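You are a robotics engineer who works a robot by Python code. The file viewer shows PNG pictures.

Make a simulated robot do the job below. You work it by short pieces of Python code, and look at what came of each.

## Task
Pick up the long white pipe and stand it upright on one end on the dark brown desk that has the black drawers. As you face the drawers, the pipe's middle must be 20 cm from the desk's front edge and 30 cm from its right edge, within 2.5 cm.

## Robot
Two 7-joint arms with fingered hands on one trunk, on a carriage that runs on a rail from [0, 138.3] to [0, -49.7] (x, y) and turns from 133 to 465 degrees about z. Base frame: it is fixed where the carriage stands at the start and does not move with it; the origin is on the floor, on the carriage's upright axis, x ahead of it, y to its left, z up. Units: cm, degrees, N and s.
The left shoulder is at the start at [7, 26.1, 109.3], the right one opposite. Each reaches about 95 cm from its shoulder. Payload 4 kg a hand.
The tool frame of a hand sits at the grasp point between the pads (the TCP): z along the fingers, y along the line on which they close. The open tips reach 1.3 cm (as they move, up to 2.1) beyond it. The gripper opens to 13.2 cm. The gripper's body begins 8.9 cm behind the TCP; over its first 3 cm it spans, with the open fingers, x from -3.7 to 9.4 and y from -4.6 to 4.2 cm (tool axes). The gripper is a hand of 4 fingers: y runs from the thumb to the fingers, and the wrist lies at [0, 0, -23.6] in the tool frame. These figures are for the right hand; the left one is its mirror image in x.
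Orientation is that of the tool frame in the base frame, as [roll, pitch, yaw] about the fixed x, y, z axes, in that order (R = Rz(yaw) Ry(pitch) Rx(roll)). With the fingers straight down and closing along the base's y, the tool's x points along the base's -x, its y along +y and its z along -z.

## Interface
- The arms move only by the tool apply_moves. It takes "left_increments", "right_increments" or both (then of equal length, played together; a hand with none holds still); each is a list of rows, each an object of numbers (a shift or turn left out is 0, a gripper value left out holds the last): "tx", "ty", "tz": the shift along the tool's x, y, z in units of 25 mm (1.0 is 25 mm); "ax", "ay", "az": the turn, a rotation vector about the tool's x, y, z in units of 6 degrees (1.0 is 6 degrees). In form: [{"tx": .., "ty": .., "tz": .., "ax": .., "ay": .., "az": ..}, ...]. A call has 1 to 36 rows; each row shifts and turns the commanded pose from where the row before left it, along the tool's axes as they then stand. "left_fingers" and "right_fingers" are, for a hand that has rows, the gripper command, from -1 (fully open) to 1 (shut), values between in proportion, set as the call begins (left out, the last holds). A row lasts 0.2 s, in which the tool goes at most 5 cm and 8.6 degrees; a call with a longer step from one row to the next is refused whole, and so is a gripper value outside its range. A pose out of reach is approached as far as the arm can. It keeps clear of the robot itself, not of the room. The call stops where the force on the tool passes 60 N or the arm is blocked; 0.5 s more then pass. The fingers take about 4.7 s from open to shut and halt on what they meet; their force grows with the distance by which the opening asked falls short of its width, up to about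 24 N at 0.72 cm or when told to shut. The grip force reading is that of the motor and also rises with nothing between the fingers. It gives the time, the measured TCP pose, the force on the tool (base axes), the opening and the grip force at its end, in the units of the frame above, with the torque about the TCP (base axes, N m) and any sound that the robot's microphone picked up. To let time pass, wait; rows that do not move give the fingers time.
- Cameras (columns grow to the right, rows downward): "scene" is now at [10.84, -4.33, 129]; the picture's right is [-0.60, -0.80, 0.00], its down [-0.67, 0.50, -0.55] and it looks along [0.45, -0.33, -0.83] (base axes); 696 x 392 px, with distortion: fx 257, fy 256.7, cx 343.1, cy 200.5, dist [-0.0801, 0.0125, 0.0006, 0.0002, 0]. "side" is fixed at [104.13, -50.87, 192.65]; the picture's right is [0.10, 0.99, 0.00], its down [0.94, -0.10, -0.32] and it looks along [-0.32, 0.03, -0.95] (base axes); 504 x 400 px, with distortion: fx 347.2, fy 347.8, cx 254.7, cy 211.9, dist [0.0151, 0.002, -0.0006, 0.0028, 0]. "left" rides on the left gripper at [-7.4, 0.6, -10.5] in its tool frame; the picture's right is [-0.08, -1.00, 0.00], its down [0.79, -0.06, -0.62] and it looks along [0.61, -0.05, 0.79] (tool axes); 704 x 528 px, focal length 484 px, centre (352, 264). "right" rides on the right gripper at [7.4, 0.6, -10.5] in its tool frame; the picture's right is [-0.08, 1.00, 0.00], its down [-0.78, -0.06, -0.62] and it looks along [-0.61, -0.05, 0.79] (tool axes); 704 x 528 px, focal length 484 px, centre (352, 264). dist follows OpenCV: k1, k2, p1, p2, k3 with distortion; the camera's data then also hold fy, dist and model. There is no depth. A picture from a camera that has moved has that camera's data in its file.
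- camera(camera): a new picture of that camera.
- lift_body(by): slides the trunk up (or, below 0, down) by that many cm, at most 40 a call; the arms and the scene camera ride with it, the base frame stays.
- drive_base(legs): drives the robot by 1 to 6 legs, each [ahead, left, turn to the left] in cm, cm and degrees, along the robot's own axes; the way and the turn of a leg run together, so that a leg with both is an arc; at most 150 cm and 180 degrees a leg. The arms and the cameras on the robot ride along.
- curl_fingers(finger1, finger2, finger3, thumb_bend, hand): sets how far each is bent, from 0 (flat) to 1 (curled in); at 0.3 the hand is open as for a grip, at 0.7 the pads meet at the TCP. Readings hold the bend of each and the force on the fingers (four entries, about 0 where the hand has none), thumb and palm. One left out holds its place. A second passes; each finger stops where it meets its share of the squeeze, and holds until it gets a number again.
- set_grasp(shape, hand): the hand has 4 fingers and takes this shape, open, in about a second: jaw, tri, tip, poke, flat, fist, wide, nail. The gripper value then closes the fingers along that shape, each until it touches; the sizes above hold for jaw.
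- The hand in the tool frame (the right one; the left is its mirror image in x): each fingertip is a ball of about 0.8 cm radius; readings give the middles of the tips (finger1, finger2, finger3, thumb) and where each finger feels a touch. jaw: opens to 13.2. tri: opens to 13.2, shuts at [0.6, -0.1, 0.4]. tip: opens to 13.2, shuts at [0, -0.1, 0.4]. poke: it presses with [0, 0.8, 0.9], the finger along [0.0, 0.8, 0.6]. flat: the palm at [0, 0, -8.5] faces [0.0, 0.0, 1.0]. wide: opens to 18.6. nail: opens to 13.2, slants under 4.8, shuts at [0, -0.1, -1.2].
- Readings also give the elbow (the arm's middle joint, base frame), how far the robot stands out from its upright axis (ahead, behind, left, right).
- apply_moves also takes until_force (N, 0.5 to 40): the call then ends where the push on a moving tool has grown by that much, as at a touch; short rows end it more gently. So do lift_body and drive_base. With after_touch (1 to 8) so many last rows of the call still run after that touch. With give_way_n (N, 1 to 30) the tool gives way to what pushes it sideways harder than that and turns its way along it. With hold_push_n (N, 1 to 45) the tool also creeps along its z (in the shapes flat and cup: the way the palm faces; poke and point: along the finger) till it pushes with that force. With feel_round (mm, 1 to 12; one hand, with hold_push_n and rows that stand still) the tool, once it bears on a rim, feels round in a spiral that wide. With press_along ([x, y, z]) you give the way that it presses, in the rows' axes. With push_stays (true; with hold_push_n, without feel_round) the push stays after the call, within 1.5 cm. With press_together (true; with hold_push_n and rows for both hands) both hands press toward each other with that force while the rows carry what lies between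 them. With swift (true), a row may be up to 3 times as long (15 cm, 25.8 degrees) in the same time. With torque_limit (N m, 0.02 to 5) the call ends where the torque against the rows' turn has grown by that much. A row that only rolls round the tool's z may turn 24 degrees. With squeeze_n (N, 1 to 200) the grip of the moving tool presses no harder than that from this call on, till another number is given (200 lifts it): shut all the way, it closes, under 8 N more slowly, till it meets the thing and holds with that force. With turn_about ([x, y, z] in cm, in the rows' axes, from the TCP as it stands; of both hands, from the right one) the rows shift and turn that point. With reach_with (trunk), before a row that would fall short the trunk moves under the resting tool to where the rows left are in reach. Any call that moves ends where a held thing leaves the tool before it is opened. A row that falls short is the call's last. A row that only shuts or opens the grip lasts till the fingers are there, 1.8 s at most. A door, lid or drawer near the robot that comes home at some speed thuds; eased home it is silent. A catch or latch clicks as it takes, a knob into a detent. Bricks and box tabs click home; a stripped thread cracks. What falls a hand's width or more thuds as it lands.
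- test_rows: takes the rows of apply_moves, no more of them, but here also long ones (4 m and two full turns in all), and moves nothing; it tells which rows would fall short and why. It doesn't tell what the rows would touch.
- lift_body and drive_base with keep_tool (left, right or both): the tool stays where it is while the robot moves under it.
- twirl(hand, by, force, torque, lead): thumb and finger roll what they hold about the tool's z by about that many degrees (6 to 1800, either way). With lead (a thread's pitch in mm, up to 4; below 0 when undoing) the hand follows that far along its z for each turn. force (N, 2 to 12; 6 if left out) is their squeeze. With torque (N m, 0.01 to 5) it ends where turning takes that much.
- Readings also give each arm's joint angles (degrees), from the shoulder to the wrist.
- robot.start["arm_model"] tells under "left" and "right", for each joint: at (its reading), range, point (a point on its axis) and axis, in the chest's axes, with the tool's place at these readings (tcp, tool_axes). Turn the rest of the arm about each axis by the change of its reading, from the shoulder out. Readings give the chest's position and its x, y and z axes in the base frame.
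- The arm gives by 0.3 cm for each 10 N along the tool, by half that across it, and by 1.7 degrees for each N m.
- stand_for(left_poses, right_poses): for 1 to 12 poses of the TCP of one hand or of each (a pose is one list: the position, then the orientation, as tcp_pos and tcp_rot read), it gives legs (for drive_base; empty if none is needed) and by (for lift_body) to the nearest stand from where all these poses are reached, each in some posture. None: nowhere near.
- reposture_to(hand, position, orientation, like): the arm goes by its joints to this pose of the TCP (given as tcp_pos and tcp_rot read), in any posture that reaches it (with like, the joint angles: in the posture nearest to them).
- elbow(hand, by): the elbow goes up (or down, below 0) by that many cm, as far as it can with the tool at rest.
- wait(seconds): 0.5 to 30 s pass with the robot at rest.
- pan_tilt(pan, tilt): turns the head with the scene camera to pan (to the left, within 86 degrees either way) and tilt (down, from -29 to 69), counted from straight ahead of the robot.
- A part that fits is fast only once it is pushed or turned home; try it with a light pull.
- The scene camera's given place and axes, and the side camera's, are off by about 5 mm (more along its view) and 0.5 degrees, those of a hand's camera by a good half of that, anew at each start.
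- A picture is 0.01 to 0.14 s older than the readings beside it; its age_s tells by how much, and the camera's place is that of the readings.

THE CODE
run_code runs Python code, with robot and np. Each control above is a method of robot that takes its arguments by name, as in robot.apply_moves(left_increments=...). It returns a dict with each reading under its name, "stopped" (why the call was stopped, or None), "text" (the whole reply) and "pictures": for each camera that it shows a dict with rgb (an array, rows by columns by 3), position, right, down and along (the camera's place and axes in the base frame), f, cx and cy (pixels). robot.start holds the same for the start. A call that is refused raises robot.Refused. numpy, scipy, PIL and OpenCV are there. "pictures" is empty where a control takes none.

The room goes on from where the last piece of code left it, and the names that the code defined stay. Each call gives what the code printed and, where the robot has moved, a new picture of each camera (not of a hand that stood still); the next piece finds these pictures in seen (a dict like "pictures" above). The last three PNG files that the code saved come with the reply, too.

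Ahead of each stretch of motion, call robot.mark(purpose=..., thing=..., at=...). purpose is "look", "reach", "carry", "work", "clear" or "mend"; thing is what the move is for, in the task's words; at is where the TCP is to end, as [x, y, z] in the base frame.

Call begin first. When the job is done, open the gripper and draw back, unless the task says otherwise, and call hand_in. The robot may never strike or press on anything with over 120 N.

Request:
begin()

```text
The code runs in /workdir/runs/start0.
time_s: 0.0
left_tcp_pos: [57.42, -9.65, 102.04]
left_tcp_rot: [180.0, 0.0, -180.0]
left_contact_force: [1.1, 0.4, -0.1]
left_ft_torque: [0.0, 0.02, 0.01]
left_grip_width: 13.19
left_grasp_force: 0.1
left_shape: jaw
left_bend: [0.3, 0.3, 0.3, 0.3]
left_finger forces: [0.0, 0.0, 0.1, 0.0, 0.0, 0.0]
left_fingertips: [[-2.26, 7.4, 0.54], [0.04, 7.34, 0.43], [2.34, 7.35, 0.47], [0.0, -7.58, 0.37]]
left_joint angles: [101.3, -6.3, -78.8, 49.1, -87.9, 104.8, -33.2]
left_elbow: [42.92, 19.27, 116.84]
right_tcp_pos: [20.23, -65.94, 100.42]
right_tcp_rot: [180.0, 0.0, 180.0]
right_contact_force: [-0.6, -0.1, 0.5]
right_ft_torque: [0.01, 0.0, -0.02]
right_grip_width: 13.18
right_grasp_force: 0.1
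right_shape: jaw
right_bend: [0.3, 0.3, 0.3, 0.3]
right_finger forces: [0.1, 0.1, 0.0, 0.0, 0.0, 0.0]
right_fingertips: [[2.24, 7.45, 0.48], [0.06, 7.33, 0.51], [-2.31, 7.5, 0.44], [-0.03, -7.45, 0.37]]
right_joint angles: [108.9, 14.0, 70.1, 123.8, 66.4, 91.8, -51.4]
right_elbow: [40.36, -38.06, 121.82]
trunk travel left (down, up): [-57.0, 37.0]
robot x, y, heading: [-0.04, -0.02, -0.1]
stands out: [68.1, 21.8, 159.3, 74.6]
chest position: [-0.04, 0.08, 109.33]
chest axes: [[1.0, 0.0, 0.0], [0.0, 1.0, 0.0], [0.0, 0.0, 1.0]]
head pan, tilt: [-36.6, 56.3]
at 0 s; pictures: scene, right, left, side
```

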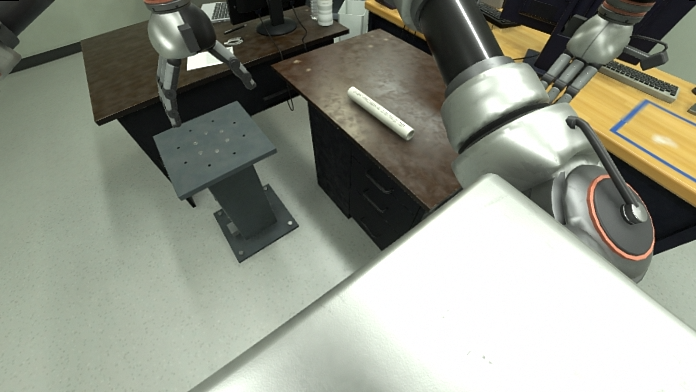

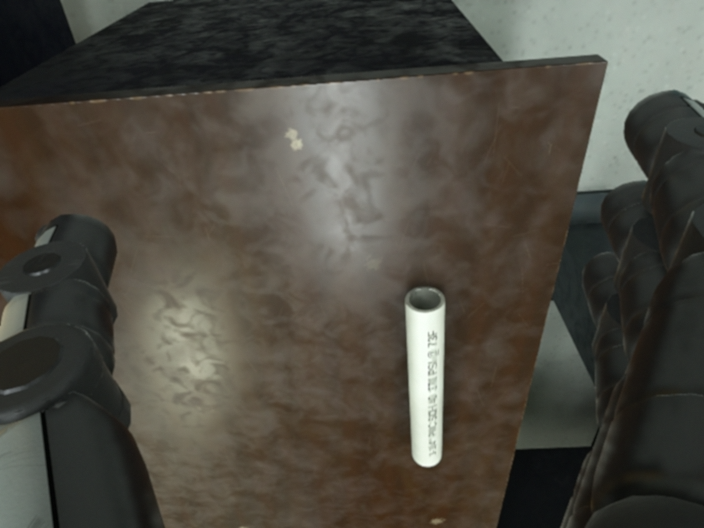

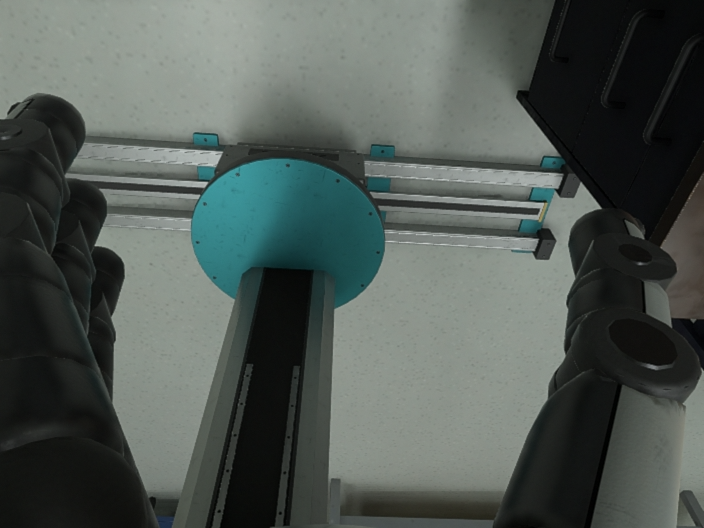

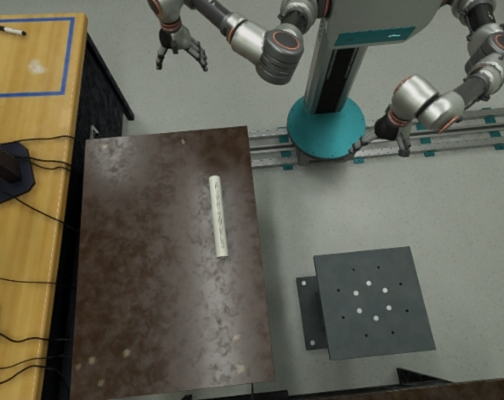

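```python
import cv2, json
from PIL import Image
S=robot.start
print(S.keys())
P=S['pictures']
for k,v in P.items():
    print(k,{a:(b if a!='rgb' else b.shape) for a,b in v.items()})
print(json.dumps(S['arm_model'],default=str))
for k in ['scene','side','right']:
    im=Image.fromarray(P[k]['rgb'])
    im.resize((im.width*2,im.height*2),Image.LANCZOS).save(f'{k}0.png')
```

```text
dict_keys(['stopped', 'text', 'time_s', 'left_tcp_pos', 'left_tcp_rot', 'left_contact_force', 'left_ft_torque', 'left_grip_width', 'left_grasp_force', 'left_shape', 'left_bend', 'left_finger forces', 'left_fingertips', 'left_joint angles', 'left_elbow', 'right_tcp_pos', 'right_tcp_rot', 'right_contact_force', 'right_ft_torque', 'right_grip_width', 'right_grasp_force', 'right_shape', 'right_bend', 'right_finger forces', 'right_fingertips', 'right_joint angles', 'right_elbow', 'trunk travel left (down, up)', 'robot x, y, heading', 'stands out', 'chest position', 'chest axes', 'head pan, tilt', 'pictures', 'arm_model'])
scene {'position': array([ 10.84,  -4.33, 129.  ]), 'right': array([-0.5959, -0.803 ,  0.    ]), 'down': array([-0.6682,  0.4958, -0.5547]), 'along': array([ 0.4454, -0.3306, -0.8321]), 'f': 257.0, 'cx': 343.1, 'cy': 200.5, 'fy': 256.7, 'dist': array([-0.0801,  0.0125,  0.0006,  0.0002,  0.    ]), 'model': 'radial', 'age_s': 0.02, 'rgb': (392, 696, 3)}
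right {'position': array([ 12.63, -65.26, 111.23]), 'right': array([ 7.80e-02,  9.97e-01, -4.00e-04]), 'down': array([ 0.7851, -0.0612,  0.6164]), 'along': array([ 0.6144, -0.0483, -0.7875]), 'f': 483.5, 'cx': 352.0, 'cy': 264.0, 'age_s': 0.031, 'rgb': (528, 704, 3)}
left {'position': array([ 64.99,  -8.91, 112.51]), 'right': array([ 7.80e-02, -9.97e-01, -1.00e-04]), 'down': array([-0.7845, -0.0615,  0.6171]), 'along': array([-0.6152, -0.048 , -0.7868]), 'f': 483.5, 'cx': 352.0, 'cy': 264.0, 'age_s': 0.025, 'rgb': (528, 704, 3)}
side {'position': array([104.13, -50.87, 192.65]), 'right': array([0.1003, 0.995 , 0.    ]), 'down': array([ 0.942, -0.095, -0.322]), 'along': array([-0.3203,  0.0323, -0.9468]), 'f': 347.2, 'cx': 254.7, 'cy': 211.9, 'fy': 347.8, 'dist': array([ 0.0151,  0.002 , -0.0006,  0.0028,  0.    ]), 'model': 'radial', 'age_s': 0.075, 'rgb': (400, 504, 3)}
{"left": {"at": [101.28, -6.34, -78.76, 49.1, -87.89, 104.81, -33.16], "range": [[-66.0, 170.0], [-23.0, 147.0], [-147.0, 147.0], [2.0, 144.0], [-164.0, 164.0], [-115.0, 115.0], [-172.0, 172.0]], "point": [[7.0, 18.79, 0.0], [7.0, 26.1, 0.0], [17.9, 24.87, 2.17], [42.86, 18.93, 7.78], [51.06, 12.11, 10.59], [57.52, -9.61, 16.34], [57.53, -9.61, 10.84]], "axis": [[0.0, -1.0, 0.0], [-0.1957, 0.0, 0.9807], [-0.9747, 0.1105, -0.1945], [0.1708, -0.1937, -0.9661], [-0.5289, 0.8092, -0.2558], [0.837, 0.5472, 0.0001], [-0.0002, 0.0, 1.0]], "slides": [false, false, false, false, false, false, false], "tcp": [57.53, -9.61, -7.29], "tool_axes": [[-1.0, -0.0002, -0.0002], [-0.0002, 1.0, 0.0], [0.0002, 0.0, -1.0]]}, "right": {"at": [108.88, 14.03, 70.06, 123.8, 66.44, 91.84, -51.45], "range": [[-66.0, 170.0], [-23.0, 147.0], [-147.0, 147.0], [2.0, 144.0], [-164.0, 164.0], [-115.0, 115.0], [-172.0, 172.0]], "point": [[7.0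, -18.8, 0.0], [7.0, -26.11, 0.0], [17.26, -28.82, 3.51], [40.18, -38.0, 12.48], [33.74, -46.8, 14.07], [20.21, -65.86, 14.79], [20.21, -65.86, 9.29]], "axis": [[0.0, -1.0, 0.0], [0.3236, 0.0, -0.9462], [0.918, -0.2425, 0.314], [0.226, -0.3309, -0.9162], [-0.7816, -0.6229, 0.0322], [0.6232, -0.782, -0.0001], [-0.0001, 0.0001, -1.0]], "slides": [false, false, false, false, false, false, false], "tcp": [20.21, -65.86, -8.84], "tool_axes": [[-1.0, 0.0, 0.0001], [0.0, 1.0, 0.0001], [-0.0001, 0.0001, -1.0]]}}
at 0 s; pictures: scene0.png, side0.png, right0.png
```

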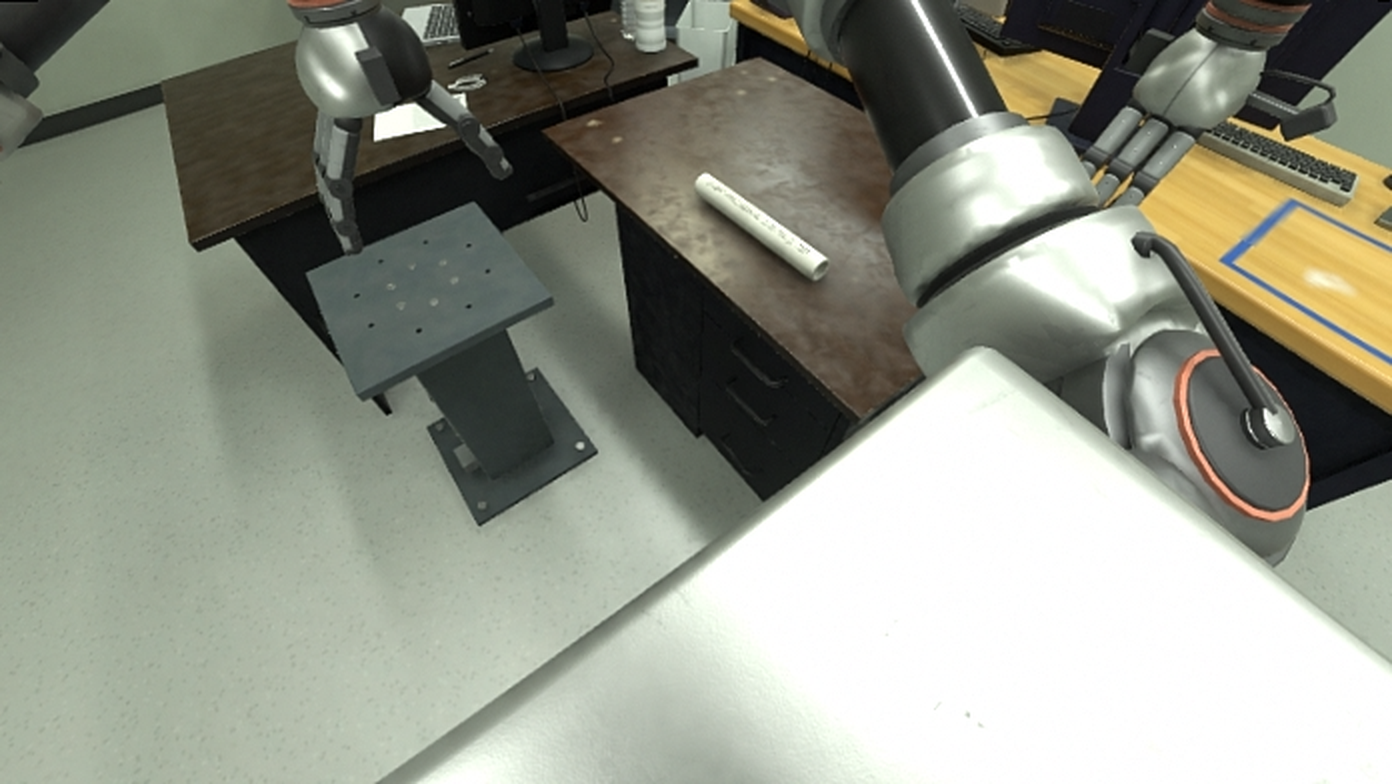

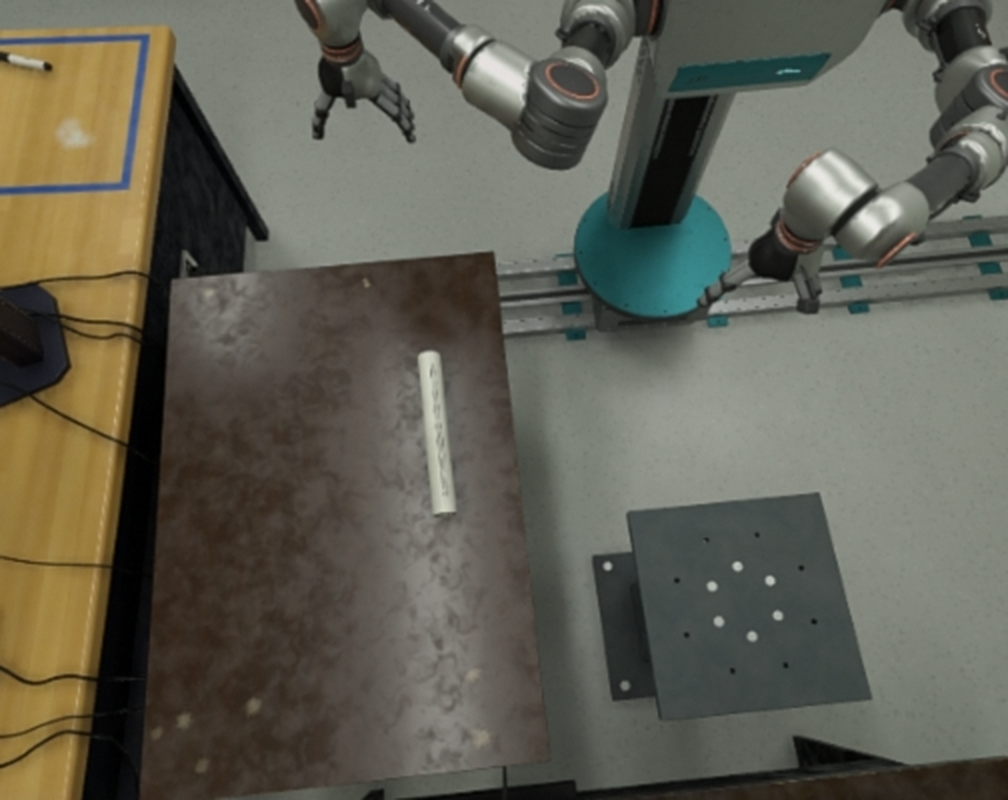

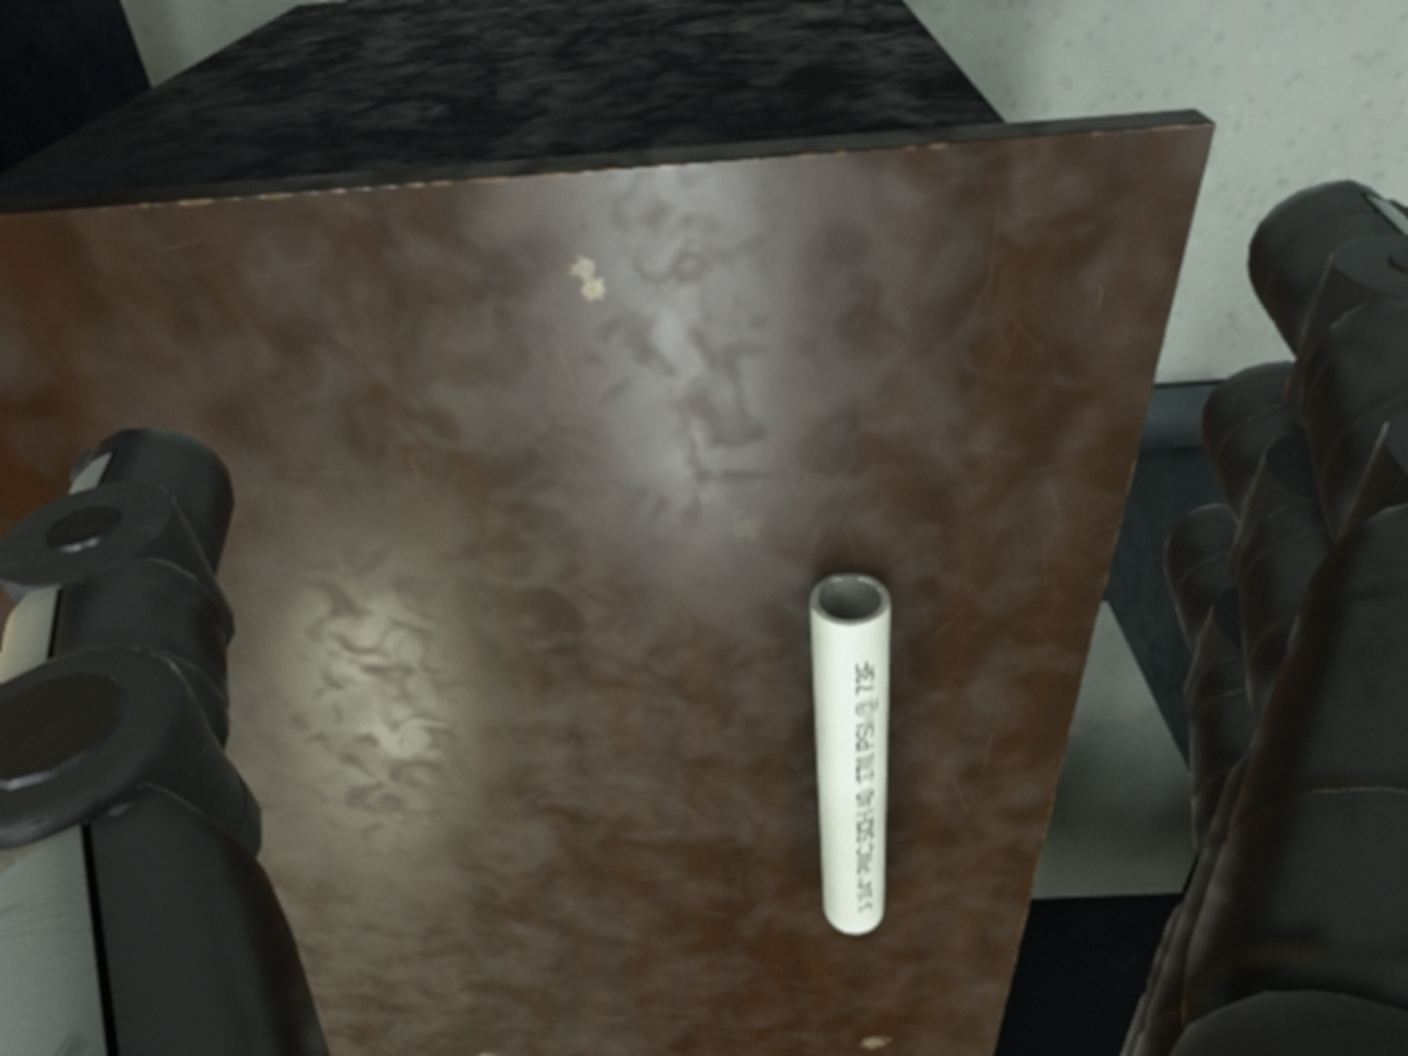

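```python
def Kd(c):
    K=np.array([[c['f'],0,c['cx']],[0,c.get('fy',c['f']),c['cy']],[0,0,1.]])
    return K,np.array(c.get('dist',np.zeros(5)),float)
def ray(c,u,v):
    K,d=Kd(c)
    p=cv2.undistortPoints(np.array([[[u,v]]],float),K,d)[0,0]
    r=p[0]*np.array(c['right'])+p[1]*np.array(c['down'])+np.array(c['along'])
    return np.array(c['position'],float),r/np.linalg.norm(r)
def proj(c,X):
    K,d=Kd(c)
    X=np.atleast_2d(X)-c['position']
    Q=X@np.array([c['right'],c['down'],c['along']]).T
    return cv2.projectPoints(Q,np.zeros(3),np.zeros(3),K,d)[0][:,0]
def tri(obs):
    A=np.zeros((3,3));b=np.zeros(3);rs=[]
    for c,u,v in obs:
        o,r=ray(c,u,v);M=np.eye(3)-np.outer(r,r);A+=M;b+=M@o;rs.append((o,M))
    X=np.linalg.solve(A,b)
    return X.round(2),[round(float(np.linalg.norm(M@(X-o))),2) for o,M in rs]
def onz(c,u,v,z):
    o,r=ray(c,u,v);return o+r*(z-o[2])/r[2]
def crop(c,u,v,w=30,s=10,gain=1):
    im=Image.fromarray(np.clip(c['rgb'].astype(float)*gain,0,255).astype(np.uint8)).crop((u-w,v-w,u+w,v+w))
    return im.resize((2*w*s,2*w*s),Image.BICUBIC)
sc,sd,rt,lf=P['scene'],P['side'],P['right'],P['left']
print('near front',tri([(sd,246.7,125.7),(rt,606.7,62.2),(sc,429.7,208.7)]))
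print('far front',tri([(sd,274.3,379.3),(sc,271.3,65.3)]))
print('pipe near',tri([(sd,214.3,177.5),(rt,425,299.3),(sc,410,134.7)]))
print('pipe far',tri([(sd,222,255.5),(rt,426.5,455),(sc,352,92)]))
print('spot',tri([(sd,183,141),(rt,294,139.5)]))
W=Image.new('RGB',(1800,1200))
for i,(c,u,v) in enumerate([(sd,247,126),(rt,607,62),(sc,430,209),(sd,214,178),(sd,222,255),(sc,410,135)]):
    W.paste(crop(c,u,v),((i%3)*600,(i//3)*600))
W.save('a.png')
im=Image.fromarray((255*(sc['rgb']/255.)**0.5).astype(np.uint8)).crop((60,0,480,280));im.resize((1680,1120),Image.LANCZOS).save('b.png')
```

```text
near front (array([ 25.79, -45.64,  69.97]), [0.65, 0.31, 0.62])
far front (array([119.62, -45.75,  69.9 ]), [0.47, 0.47])
pipe near (array([ 48.61, -60.16,  72.26]), [0.6, 0.09, 0.59])
pipe far (array([ 78.67, -59.42,  72.56]), [0.47, 0.29, 0.59])
spot (array([ 30.11, -72.06,  70.23]), [0.2, 0.2])
at 0 s; pictures: a.png, b.png
```

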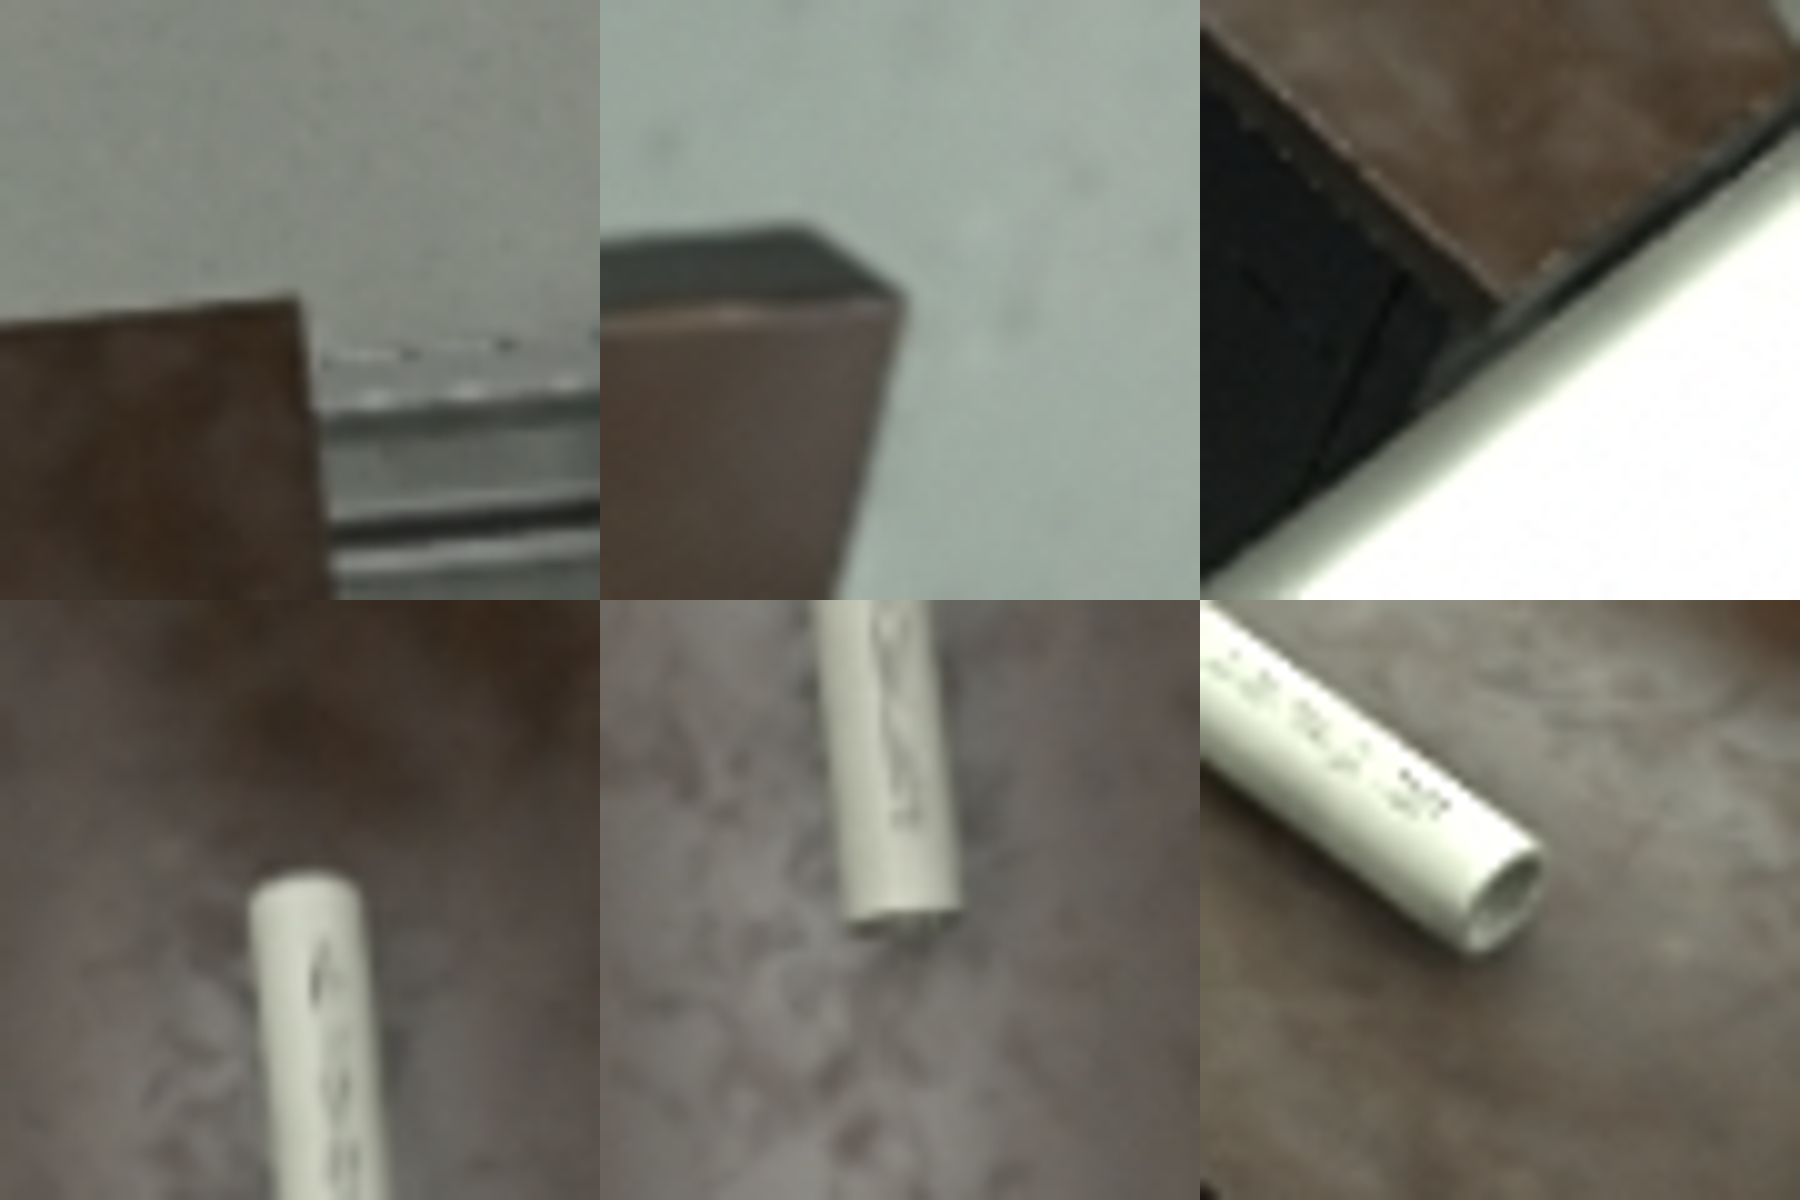

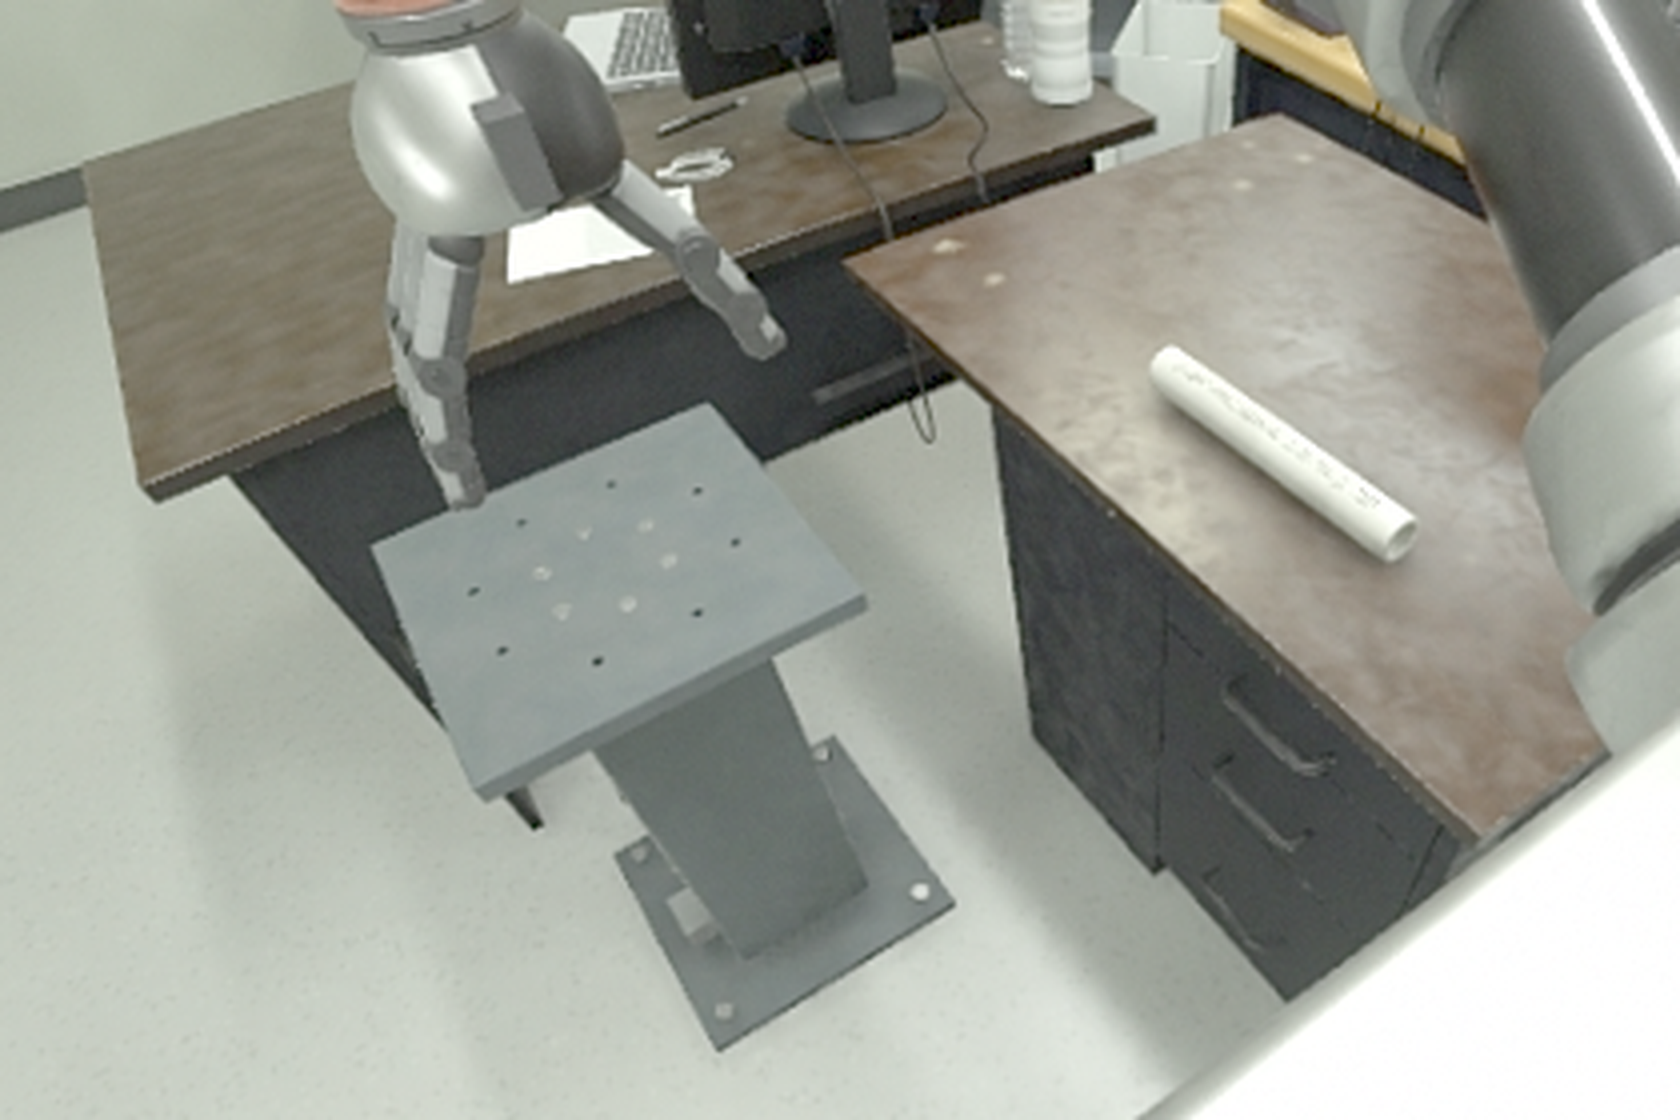

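```python
from scipy.spatial.transform import Rotation as Rot, Slerp
np.set_printoptions(precision=2,suppress=True,linewidth=150)
for nm,c,pts in [('right',rt,[(607,62),(0,107),(352,81.5),(577,192),(499,527)]),('side',sd,[(246.5,125.2),(85.5,139.3),(274.3,379.3),(70,398)]),('scene',sc,[(429.8,208.8),(271,65),(380,28.3)])]:
    print(nm,[onz(c,u,v,70.1) for u,v in pts])
def Rof(rpy): return Rot.from_euler('xyz',rpy,degrees=True)
def rows_from(poses):
    rows=[]
    for (p0,R0),(p1,R1) in zip(poses[:-1],poses[1:]):
        t=R0.inv().apply(np.array(p1)-np.array(p0))/2.5
        a=np.degrees((R0.inv()*R1).as_rotvec())/6
        rows.append(dict(zip(['tx','ty','tz','ax','ay','az'],map(float,[*t,*a]))))
    return rows
def Raxes(x,z):
    x=np.array(x,float);z=np.array(z,float);x/=np.linalg.norm(x);z=z-x*(x@z);z/=np.linalg.norm(z)
    return Rot.from_matrix(np.array([x,np.cross(z,x),z]).T)
def lin(a,b,n):
    sl=Slerp([0,1],Rot.concatenate([a[1],b[1]]))
    return [(np.array(a[0])*(1-s)+np.array(b[0])*s,sl(s)) for s in np.linspace(0,1,n+1)[1:]]
AM=S['arm_model']['right']
def fk(q,chest=np.array(S['chest position'])):
    R=Rot.identity();t=np.zeros(3);pts=[];axs=[]
    for i in range(7):
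        p=np.array(AM['point'][i]);a=np.array(AM['axis'][i])
        pts.append(R.apply(p)+t+chest);axs.append(R.apply(a))
        Ri=Rot.from_rotvec(a*np.radians(q[i]-AM['at'][i]))
        t=R.apply(p-Ri.apply(p))+t;R=R*Ri
    return R.apply(AM['tcp'])+t+chest,R*Rot.from_matrix(np.array(AM['tool_axes']).T),np.array(pts),np.array(axs)
def ik(q,p,R):
    q=np.array(q,float)
    for _ in range(40):
        pp,RR,pts,axs=fk(q)
        e=np.r_[p-pp,20*(R*RR.inv()).as_rotvec()]
        if np.linalg.norm(e)<1e-3:break
        J=np.vstack([np.cross(axs,pp-pts).T,20*axs.T])
        q+=np.degrees(J.T@np.linalg.solve(J@J.T+0.5*np.eye(6),e))
    return q
cur=(np.array(S['right_tcp_pos']),Rof(S['right_tcp_rot']))
Rg=Raxes([-1,-0.025,0],[0,0,-1])
pre=(np.array([65,-59.8,82]),Rg);g=(np.array([65,-59.8,72.6]),Rg)
for nm,xs,phi in [('A0',-1,0),('A-20',-1,-20),('A-40',-1,-40),('C-90',1,-90),('C-60',1,-60)]:
    Rp=Raxes([0,0,xs],[np.cos(np.radians(phi)),np.sin(np.radians(phi)),0])
    pl=(np.array([55.8,-65.7,91]),Rp);dn=(np.array([55.8,-65.7,87]),Rp);bk=(dn[0]-Rp.apply([0,0,10]),Rp)
    path=[cur]+lin(cur,pre,8)+lin(pre,g,2)+lin(g,pre,2)+lin(pre,pl,12)+[dn]+lin(dn,bk,2)
    print(nm,robot.test_rows(right_increments=rows_from(path))['text'])
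    q=S['right_joint angles']
    for i,(p,R) in enumerate(path):
        q=ik(q,p,R)
        if i in(8,10,18,25,27):print('  ',i,q,fk(q)[2][3],fk(q)[2][5])
```

```text
right [array([ 25.52, -45.46,  70.1 ]), array([ 25.24, -96.68,  70.1 ]), array([ 25.45, -66.28,  70.1 ]), array([ 37.59, -45.39,  70.1 ]), array([109.48, -45.12,  70.1 ])]
side [array([ 25.34, -46.3 ,  70.1 ]), array([  25.39, -111.14,   70.1 ]), array([119.41, -46.19,  70.1 ]), array([ 118.16, -110.73,   70.1 ])]
scene [array([ 26.14, -45.05,  70.1 ]), array([119.82, -45.22,  70.1 ]), array([ 119.75, -109.75,   70.1 ])]
A0 every row is in reach
right fingertips at the last pose, as now bent (base frame): [[46.3, -58.2, 84.7], [46.3, -58.2, 87.0], [46.3, -58.2, 89.3], [46.2, -73.1, 87.0]]
   8 [87.5   5.73 92.65 62.04 91.08 86.71 20.7 ] [ 43.68 -32.87 107.58] [ 65.   -59.8  105.63]
   10 [79.72  7.99 97.13 56.28 95.42 79.67 23.16] [ 42.77 -34.29 102.44] [ 65.   -59.8   96.23]
   18 [ 93.7    0.75 110.12 104.07 134.58  85.54 -25.12] [ 44.17 -29.46 110.66] [ 43.69 -62.87 103.21]
   25 [ 88.81  17.81 135.91  99.05 167.22 111.99 -49.18] [ 41.71 -39.5  106.36] [ 32.17 -65.7   87.  ]
   27 [ 84.14  22.33 134.4  108.6  165.91 128.11 -50.07] [ 40.17 -42.26 103.72] [ 22.17 -65.7   87.  ]
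A-20 right hand would fall short: row 24, 25, 26, 27 (row 24: joint 3, 5 at its end (1 is at the shoulder); short by 1.2 cm and 9.0 degrees; another posture of the arm reaches the last pose; with reach_with the robot looks for a place from which the rows are in reach)
right fingertips at the last pose, as now bent (base frame): [[49.4, -55.4, 84.8], [49.4, -55.4, 87.1], [49.4, -55.4, 89.4], [44.2, -69.4, 87.1]]
   8 [87.5   5.73 92.65 62.04 91.08 86.71 20.7 ] [ 43.68 -32.87 107.58] [ 65.   -59.8  105.63]
   10 [79.72  7.99 97.13 56.28 95.42 79.67 23.16] [ 42.77 -34.29 102.44] [ 65.   -59.8   96.23]
   18 [ 90.83  -6.02 108.33 108.7  141.81  77.48 -18.66] [ 44.34 -25.08 108.89] [ 44.12 -58.77 103.16]
   25 [ 83.5    2.23 132.15 104.56 196.56  95.03 -38.04] [ 43.62 -29.8  103.04] [ 33.6  -57.62  87.  ]
   27 [ 79.83   2.68 135.43 118.56 200.74 111.66 -34.51] [ 43.1  -29.97 100.58] [ 24.2 -54.2  87. ]
A-40 right hand would fall short: row 20, 21, 22, 23, 24, 25, 26, 27 (row 20: joint 5 at its end (1 is at the shoulder); short by 0.5 cm and 3.0 degrees; another posture of the arm reaches the last pose; with reach_with the robot looks for a place from which the rows are in reach)
right fingertips at the last pose, as now bent (base frame): [[53.3, -53.8, 84.8], [53.3, -53.8, 87.1], [53.3, -53.8, 89.4], [43.6, -65.2, 87.1]]
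   8 [87.5   5.73 92.65 62.04 91.08 86.71 20.7 ] [ 43.68 -32.87 107.58] [ 65.   -59.8  105.63]
   10 [79.72  7.99 97.13 56.28 95.42 79.67 23.16] [ 42.77 -34.29 102.44] [ 65.   -59.8   96.23]
   18 [ 86.92 -12.49 105.   111.17 145.92  68.    -9.63] [ 43.89 -20.93 106.53] [ 45.46 -54.86 103.02]
   25 [ 70.27 -16.09 115.41 103.71 222.01  60.82 -27.1 ] [ 40.94 -18.42  95.72] [ 37.7  -50.51  87.  ]
   27 [ 67.63 -24.97 120.25 119.7  228.    69.48 -22.23] [ 38.65 -12.75  94.58] [ 30.04 -44.08  87.  ]
C-90 every row is in reach
right fingertips at the last pose, as now bent (base frame): [[48.4, -56.1, 89.4], [48.4, -56.1, 87.1], [48.4, -56.1, 84.8], [63.3, -56.0, 87.1]]
   8 [87.5   5.73 92.65 62.04 91.08 86.71 20.7 ] [ 43.68 -32.87 107.58] [ 65.   -59.8  105.63]
   10 [79.72  7.99 97.13 56.28 95.42 79.67 23.16] [ 42.77 -34.29 102.44] [ 65.   -59.8   96.23]
   18 [76.45 -9.03 71.48 70.03 67.12 75.04 -3.07] [ 43.42 -23.11 101.57] [ 68.14 -46.96 102.29]
   25 [ 49.81 -21.9   61.74  96.61  57.83  31.26 -24.81] [ 35.12 -14.69  87.49] [ 55.8  -42.07  87.  ]
   27 [ 45.12 -32.79  53.76 100.8   50.84  39.86 -20.07] [31.43 -7.98 87.58] [ 55.8  -32.07  87.  ]
C-60 every row is in reach
right fingertips at the last pose, as now bent (base frame): [[44.6, -61.1, 89.4], [44.6, -61.1, 87.1], [44.6, -61.1, 84.8], [57.5, -53.5, 87.1]]
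   8 [87.5   5.73 92.65 62.04 91.08 86.71 20.7 ] [ 43.68 -32.87 107.58] [ 65.   -59.8  105.63]
   10 [79.72  7.99 97.13 56.28 95.42 79.67 23.16] [ 42.77 -34.29 102.44] [ 65.   -59.8   96.23]
   18 [ 72.2  -18.79  73.72  91.39  81.96  55.39 -22.48] [ 41.74 -16.87  99.09] [ 62.06 -44.53 101.45]
   25 [ 22.   -11.07  54.05 111.45 159.05  23.89 -95.05] [ 22.55 -21.36  75.67] [ 43.98 -45.24  87.  ]
   27 [ 14.57 -25.15  51.38 125.95 157.88  22.57 -96.69] [ 17.6  -12.41  76.17] [ 38.98 -36.58  87.  ]
at 0 s; pictures: scene, side
```

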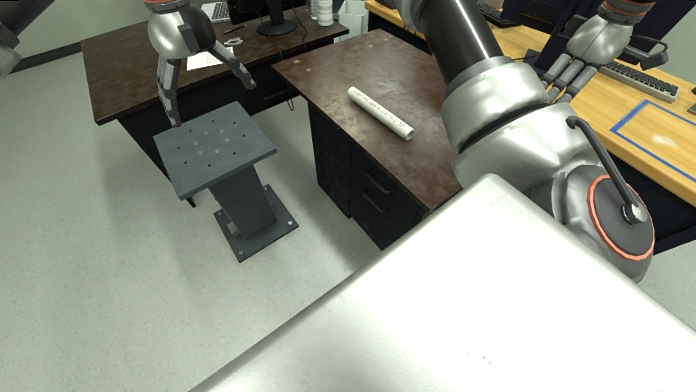

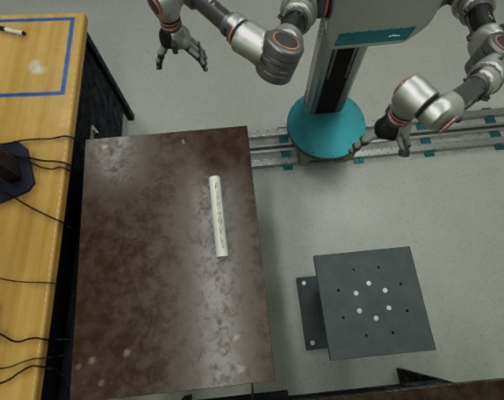

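```python
def smooth(a,b,n):
    sl=Slerp([0,1],Rot.concatenate([a[1],b[1]]))
    ss=(1-np.cos(np.linspace(0,np.pi,n+1)[1:]))/2
    return [(np.array(a[0])*(1-s)+np.array(b[0])*s,sl(min(1,s))) for s in ss]
def show(r):
    print('stopped',r['stopped'])
    print('\n'.join(l for l in r['text'].split('\n') if not l.startswith('left')))
Rg=Raxes([-1,-0.025,0],[0,0,-1])
pre=(np.array([62.6,-59.8,81.0]),Rg)
robot.mark(purpose='reach',thing='long white pipe',at=[62.6,-59.8,72.6])
path=[cur]+smooth(cur,pre,16)
r=robot.apply_moves(right_increments=rows_from(path),right_fingers=-0.3)
cmd=path[-1]
show(r)
```

```text
stopped None
time_s: 3.7
right_tcp_pos: [62.54, -59.74, 81.08]
right_tcp_rot: [179.9, -0.1, -178.7]
right_contact_force: [-0.9, -0.3, 0.2]
right_ft_torque: [0.03, 0.0, -0.03]
right_grip_width: 8.52
right_grasp_force: 0.0
right_shape: jaw
right_bend: [0.44, 0.44, 0.44, 0.44]
right_finger forces: [0.0, 0.0, 0.1, 0.0, 0.0, 0.0]
right_fingertips: [[2.37, 4.93, 0.54], [0.05, 4.97, 0.56], [-2.22, 4.92, 0.5], [0.02, -5.19, 0.32]]
right_joint angles: [87.2, 2.8, 93.6, 70.3, 91.3, 85.9, 15.4]
right_elbow: [43.9, -30.9, 107.31]
right joints allow a turn about the tool's z of: [150.0, -190.0]
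trunk travel left (down, up): [-57.0, 37.0]
robot x, y, heading: [-0.04, -0.02, -0.1]
stands out: [68.1, 21.8, 159.3, 70.7]
chest position: [-0.04, 0.07, 109.33]
chest axes: [[1.0, 0.0, 0.0], [0.0, 1.0, 0.0001], [0.0, -0.0001, 1.0]]
head pan, tilt: [-36.6, 56.3]
at 4 s; pictures: scene, right, side
```

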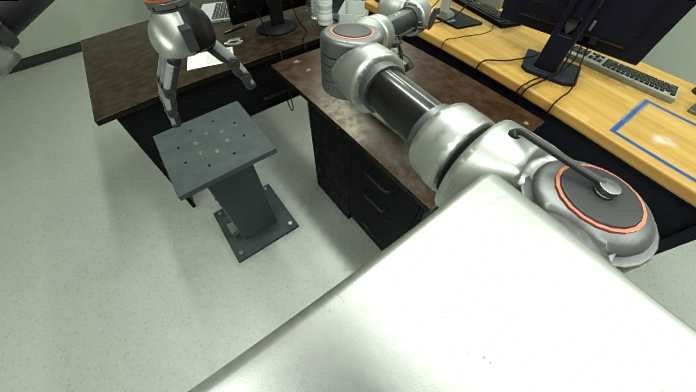

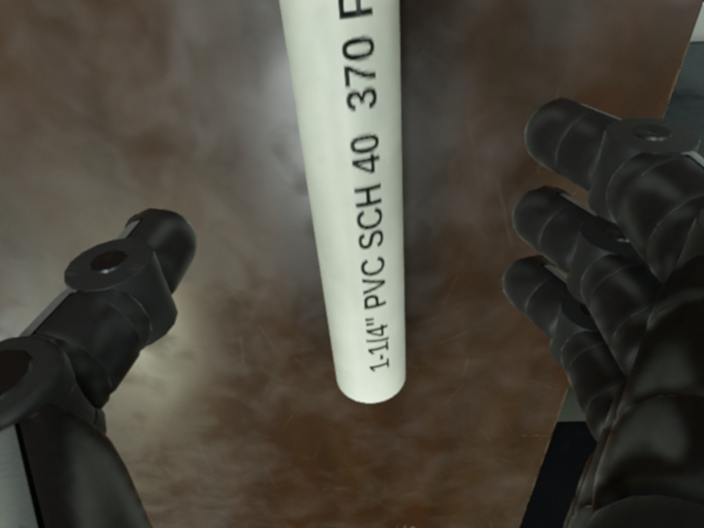

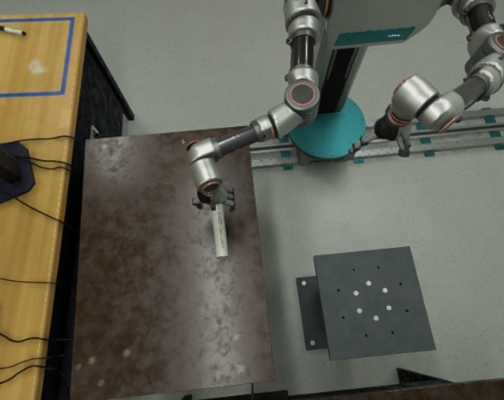

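```python
from scipy.optimize import least_squares
from scipy.ndimage import gaussian_filter1d
rt1=seen['right']
def edges(c,vs,guessL,guessR,w=6):
    G=c['rgb'].astype(float)[:,:,1];out=[]
    for v in vs:
        row=G[v-1:v+2].mean(0);d=np.gradient(gaussian_filter1d(row,0.8))
        for gfun,sg in((guessL,1),(guessR,-1)):
            u0=int(round(gfun(v)));seg=sg*d[u0-w:u0+w+1];k=int(np.argmax(seg[1:-1]))+1
            a,b,cc=seg[k-1:k+2];off=0.5*(a-cc)/(a-2*b+cc)
            out.append((u0-w+k+off+0.5,v+0.5))
    return out
L=lambda a,b:(lambda v:a[0]+(b[0]-a[0])*(v-a[1])/(b[1]-a[1]))
e1=edges(rt1,range(10,370,15),L((279,0),(336,380)),L((400,0),(406,375)))
e0=edges(rt,range(310,450,8),L((405.5,305),(411.5,455)),L((445,305),(442,455)),4)
def res(x):
    p=np.array([62.6,x[0],x[1]]);d=np.array([1,x[2],0]);d/=np.linalg.norm(d);o_=[]
    for c,E in((rt1,e1),(rt,e0)):
        for u,v in E:
            o,rr=ray(c,u,v);n=np.cross(rr,d);n/=np.linalg.norm(n)
            o_.append(abs(n@(p-o))-x[3])
    return o_
f=least_squares(res,[-59.8,72.2,0.025,2.1]);print(np.round(f.x,4).tolist(),np.std(f.fun))
f2=least_squares(lambda x:res([*x,2.108]),[-59.8,72.2,0.025]);print(np.round(f2.x,4).tolist(),np.std(f2.fun))
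zc=f.x[1]
print('far top',onz(rt1,371,403.5,zc+2.1),onz(rt,427,467,zc+2.1),'near',onz(rt,425,299.3,zc))
print('front edge',onz(rt1,700,0,zc-2.1),onz(rt1,521,527,zc-2.1))
```

```text
[-59.7803, 72.0462, 0.0239, 2.1656] 0.014404234002935848
[-59.7938, 72.4406, 0.025] 0.03186907736544384
far top [ 79.41 -59.44  74.15] [ 79.69 -59.6   74.15] near [ 48.7  -60.1   72.05]
front edge [ 59.43 -45.47  69.95] [106.05 -45.18  69.95]
at 4 s; pictures: none, as the robot has not moved
```

```python
g=(np.array([62.8,-59.72,72.25]),Rg)
robot.mark(purpose='reach',thing='long white pipe',at=g[0].tolist())
path=[cmd]+smooth(cmd,g,6)
r=robot.apply_moves(right_increments=rows_from(path));cmd=path[-1]
print(r['stopped'],r['right_tcp_pos'],r['right_contact_force'],r['right_finger forces'])
if r['stopped'] is None and abs(r['right_contact_force'][2])<4:
    r=robot.apply_moves(right_increments=[{}],right_fingers=1)
show(r)
```

```text
None [62.72, -59.66, 72.27] [-0.1, 0.9, 0.4] [0.0, 0.0, 0.0, 0.0, 0.0, 0.1]
stopped None
time_s: 8.8
right_tcp_pos: [62.73, -59.67, 72.31]
right_tcp_rot: [179.9, -0.1, -178.7]
right_contact_force: [0.2, 0.0, -0.5]
right_mean force: [0.04, -0.02, -0.02]
right_ft_torque: [0.05, 0.04, -0.01]
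right_grip_width: 3.7
right_grasp_force: 23.6
right_shape: jaw
right_bend: [0.61, 0.61, 0.61, 0.57]
right_finger forces: [7.4, 7.5, 7.4, 0.0, 22.3, 0.0]
right_fingertips: [[2.34, 2.22, 0.52], [0.01, 2.28, 0.5], [-2.32, 2.29, 0.54], [0.03, -3.12, 0.29]]
right_touch: [[2.33, 1.69, 0.43], [-0.09, 1.74, 0.44], [-2.33, 1.71, 0.43], [0.12, -2.56, 0.32]]
right_joint angles: [80.0, 4.8, 98.2, 64.8, 95.8, 79.4, 17.8]
right_elbow: [43.33, -32.22, 102.64]
right joints allow a turn about the tool's z of: [150.0, -190.0]
trunk travel left (down, up): [-57.0, 37.0]
robot x, y, heading: [-0.04, -0.02, -0.1]
stands out: [68.1, 21.8, 159.3, 70.7]
chest position: [-0.02, 0.06, 109.33]
chest axes: [[1.0, 0.0, -0.0002], [0.0, 1.0, 0.0002], [0.0002, -0.0002, 1.0]]
head pan, tilt: [-36.6, 56.3]
at 9 s; pictures: scene, right, side
```

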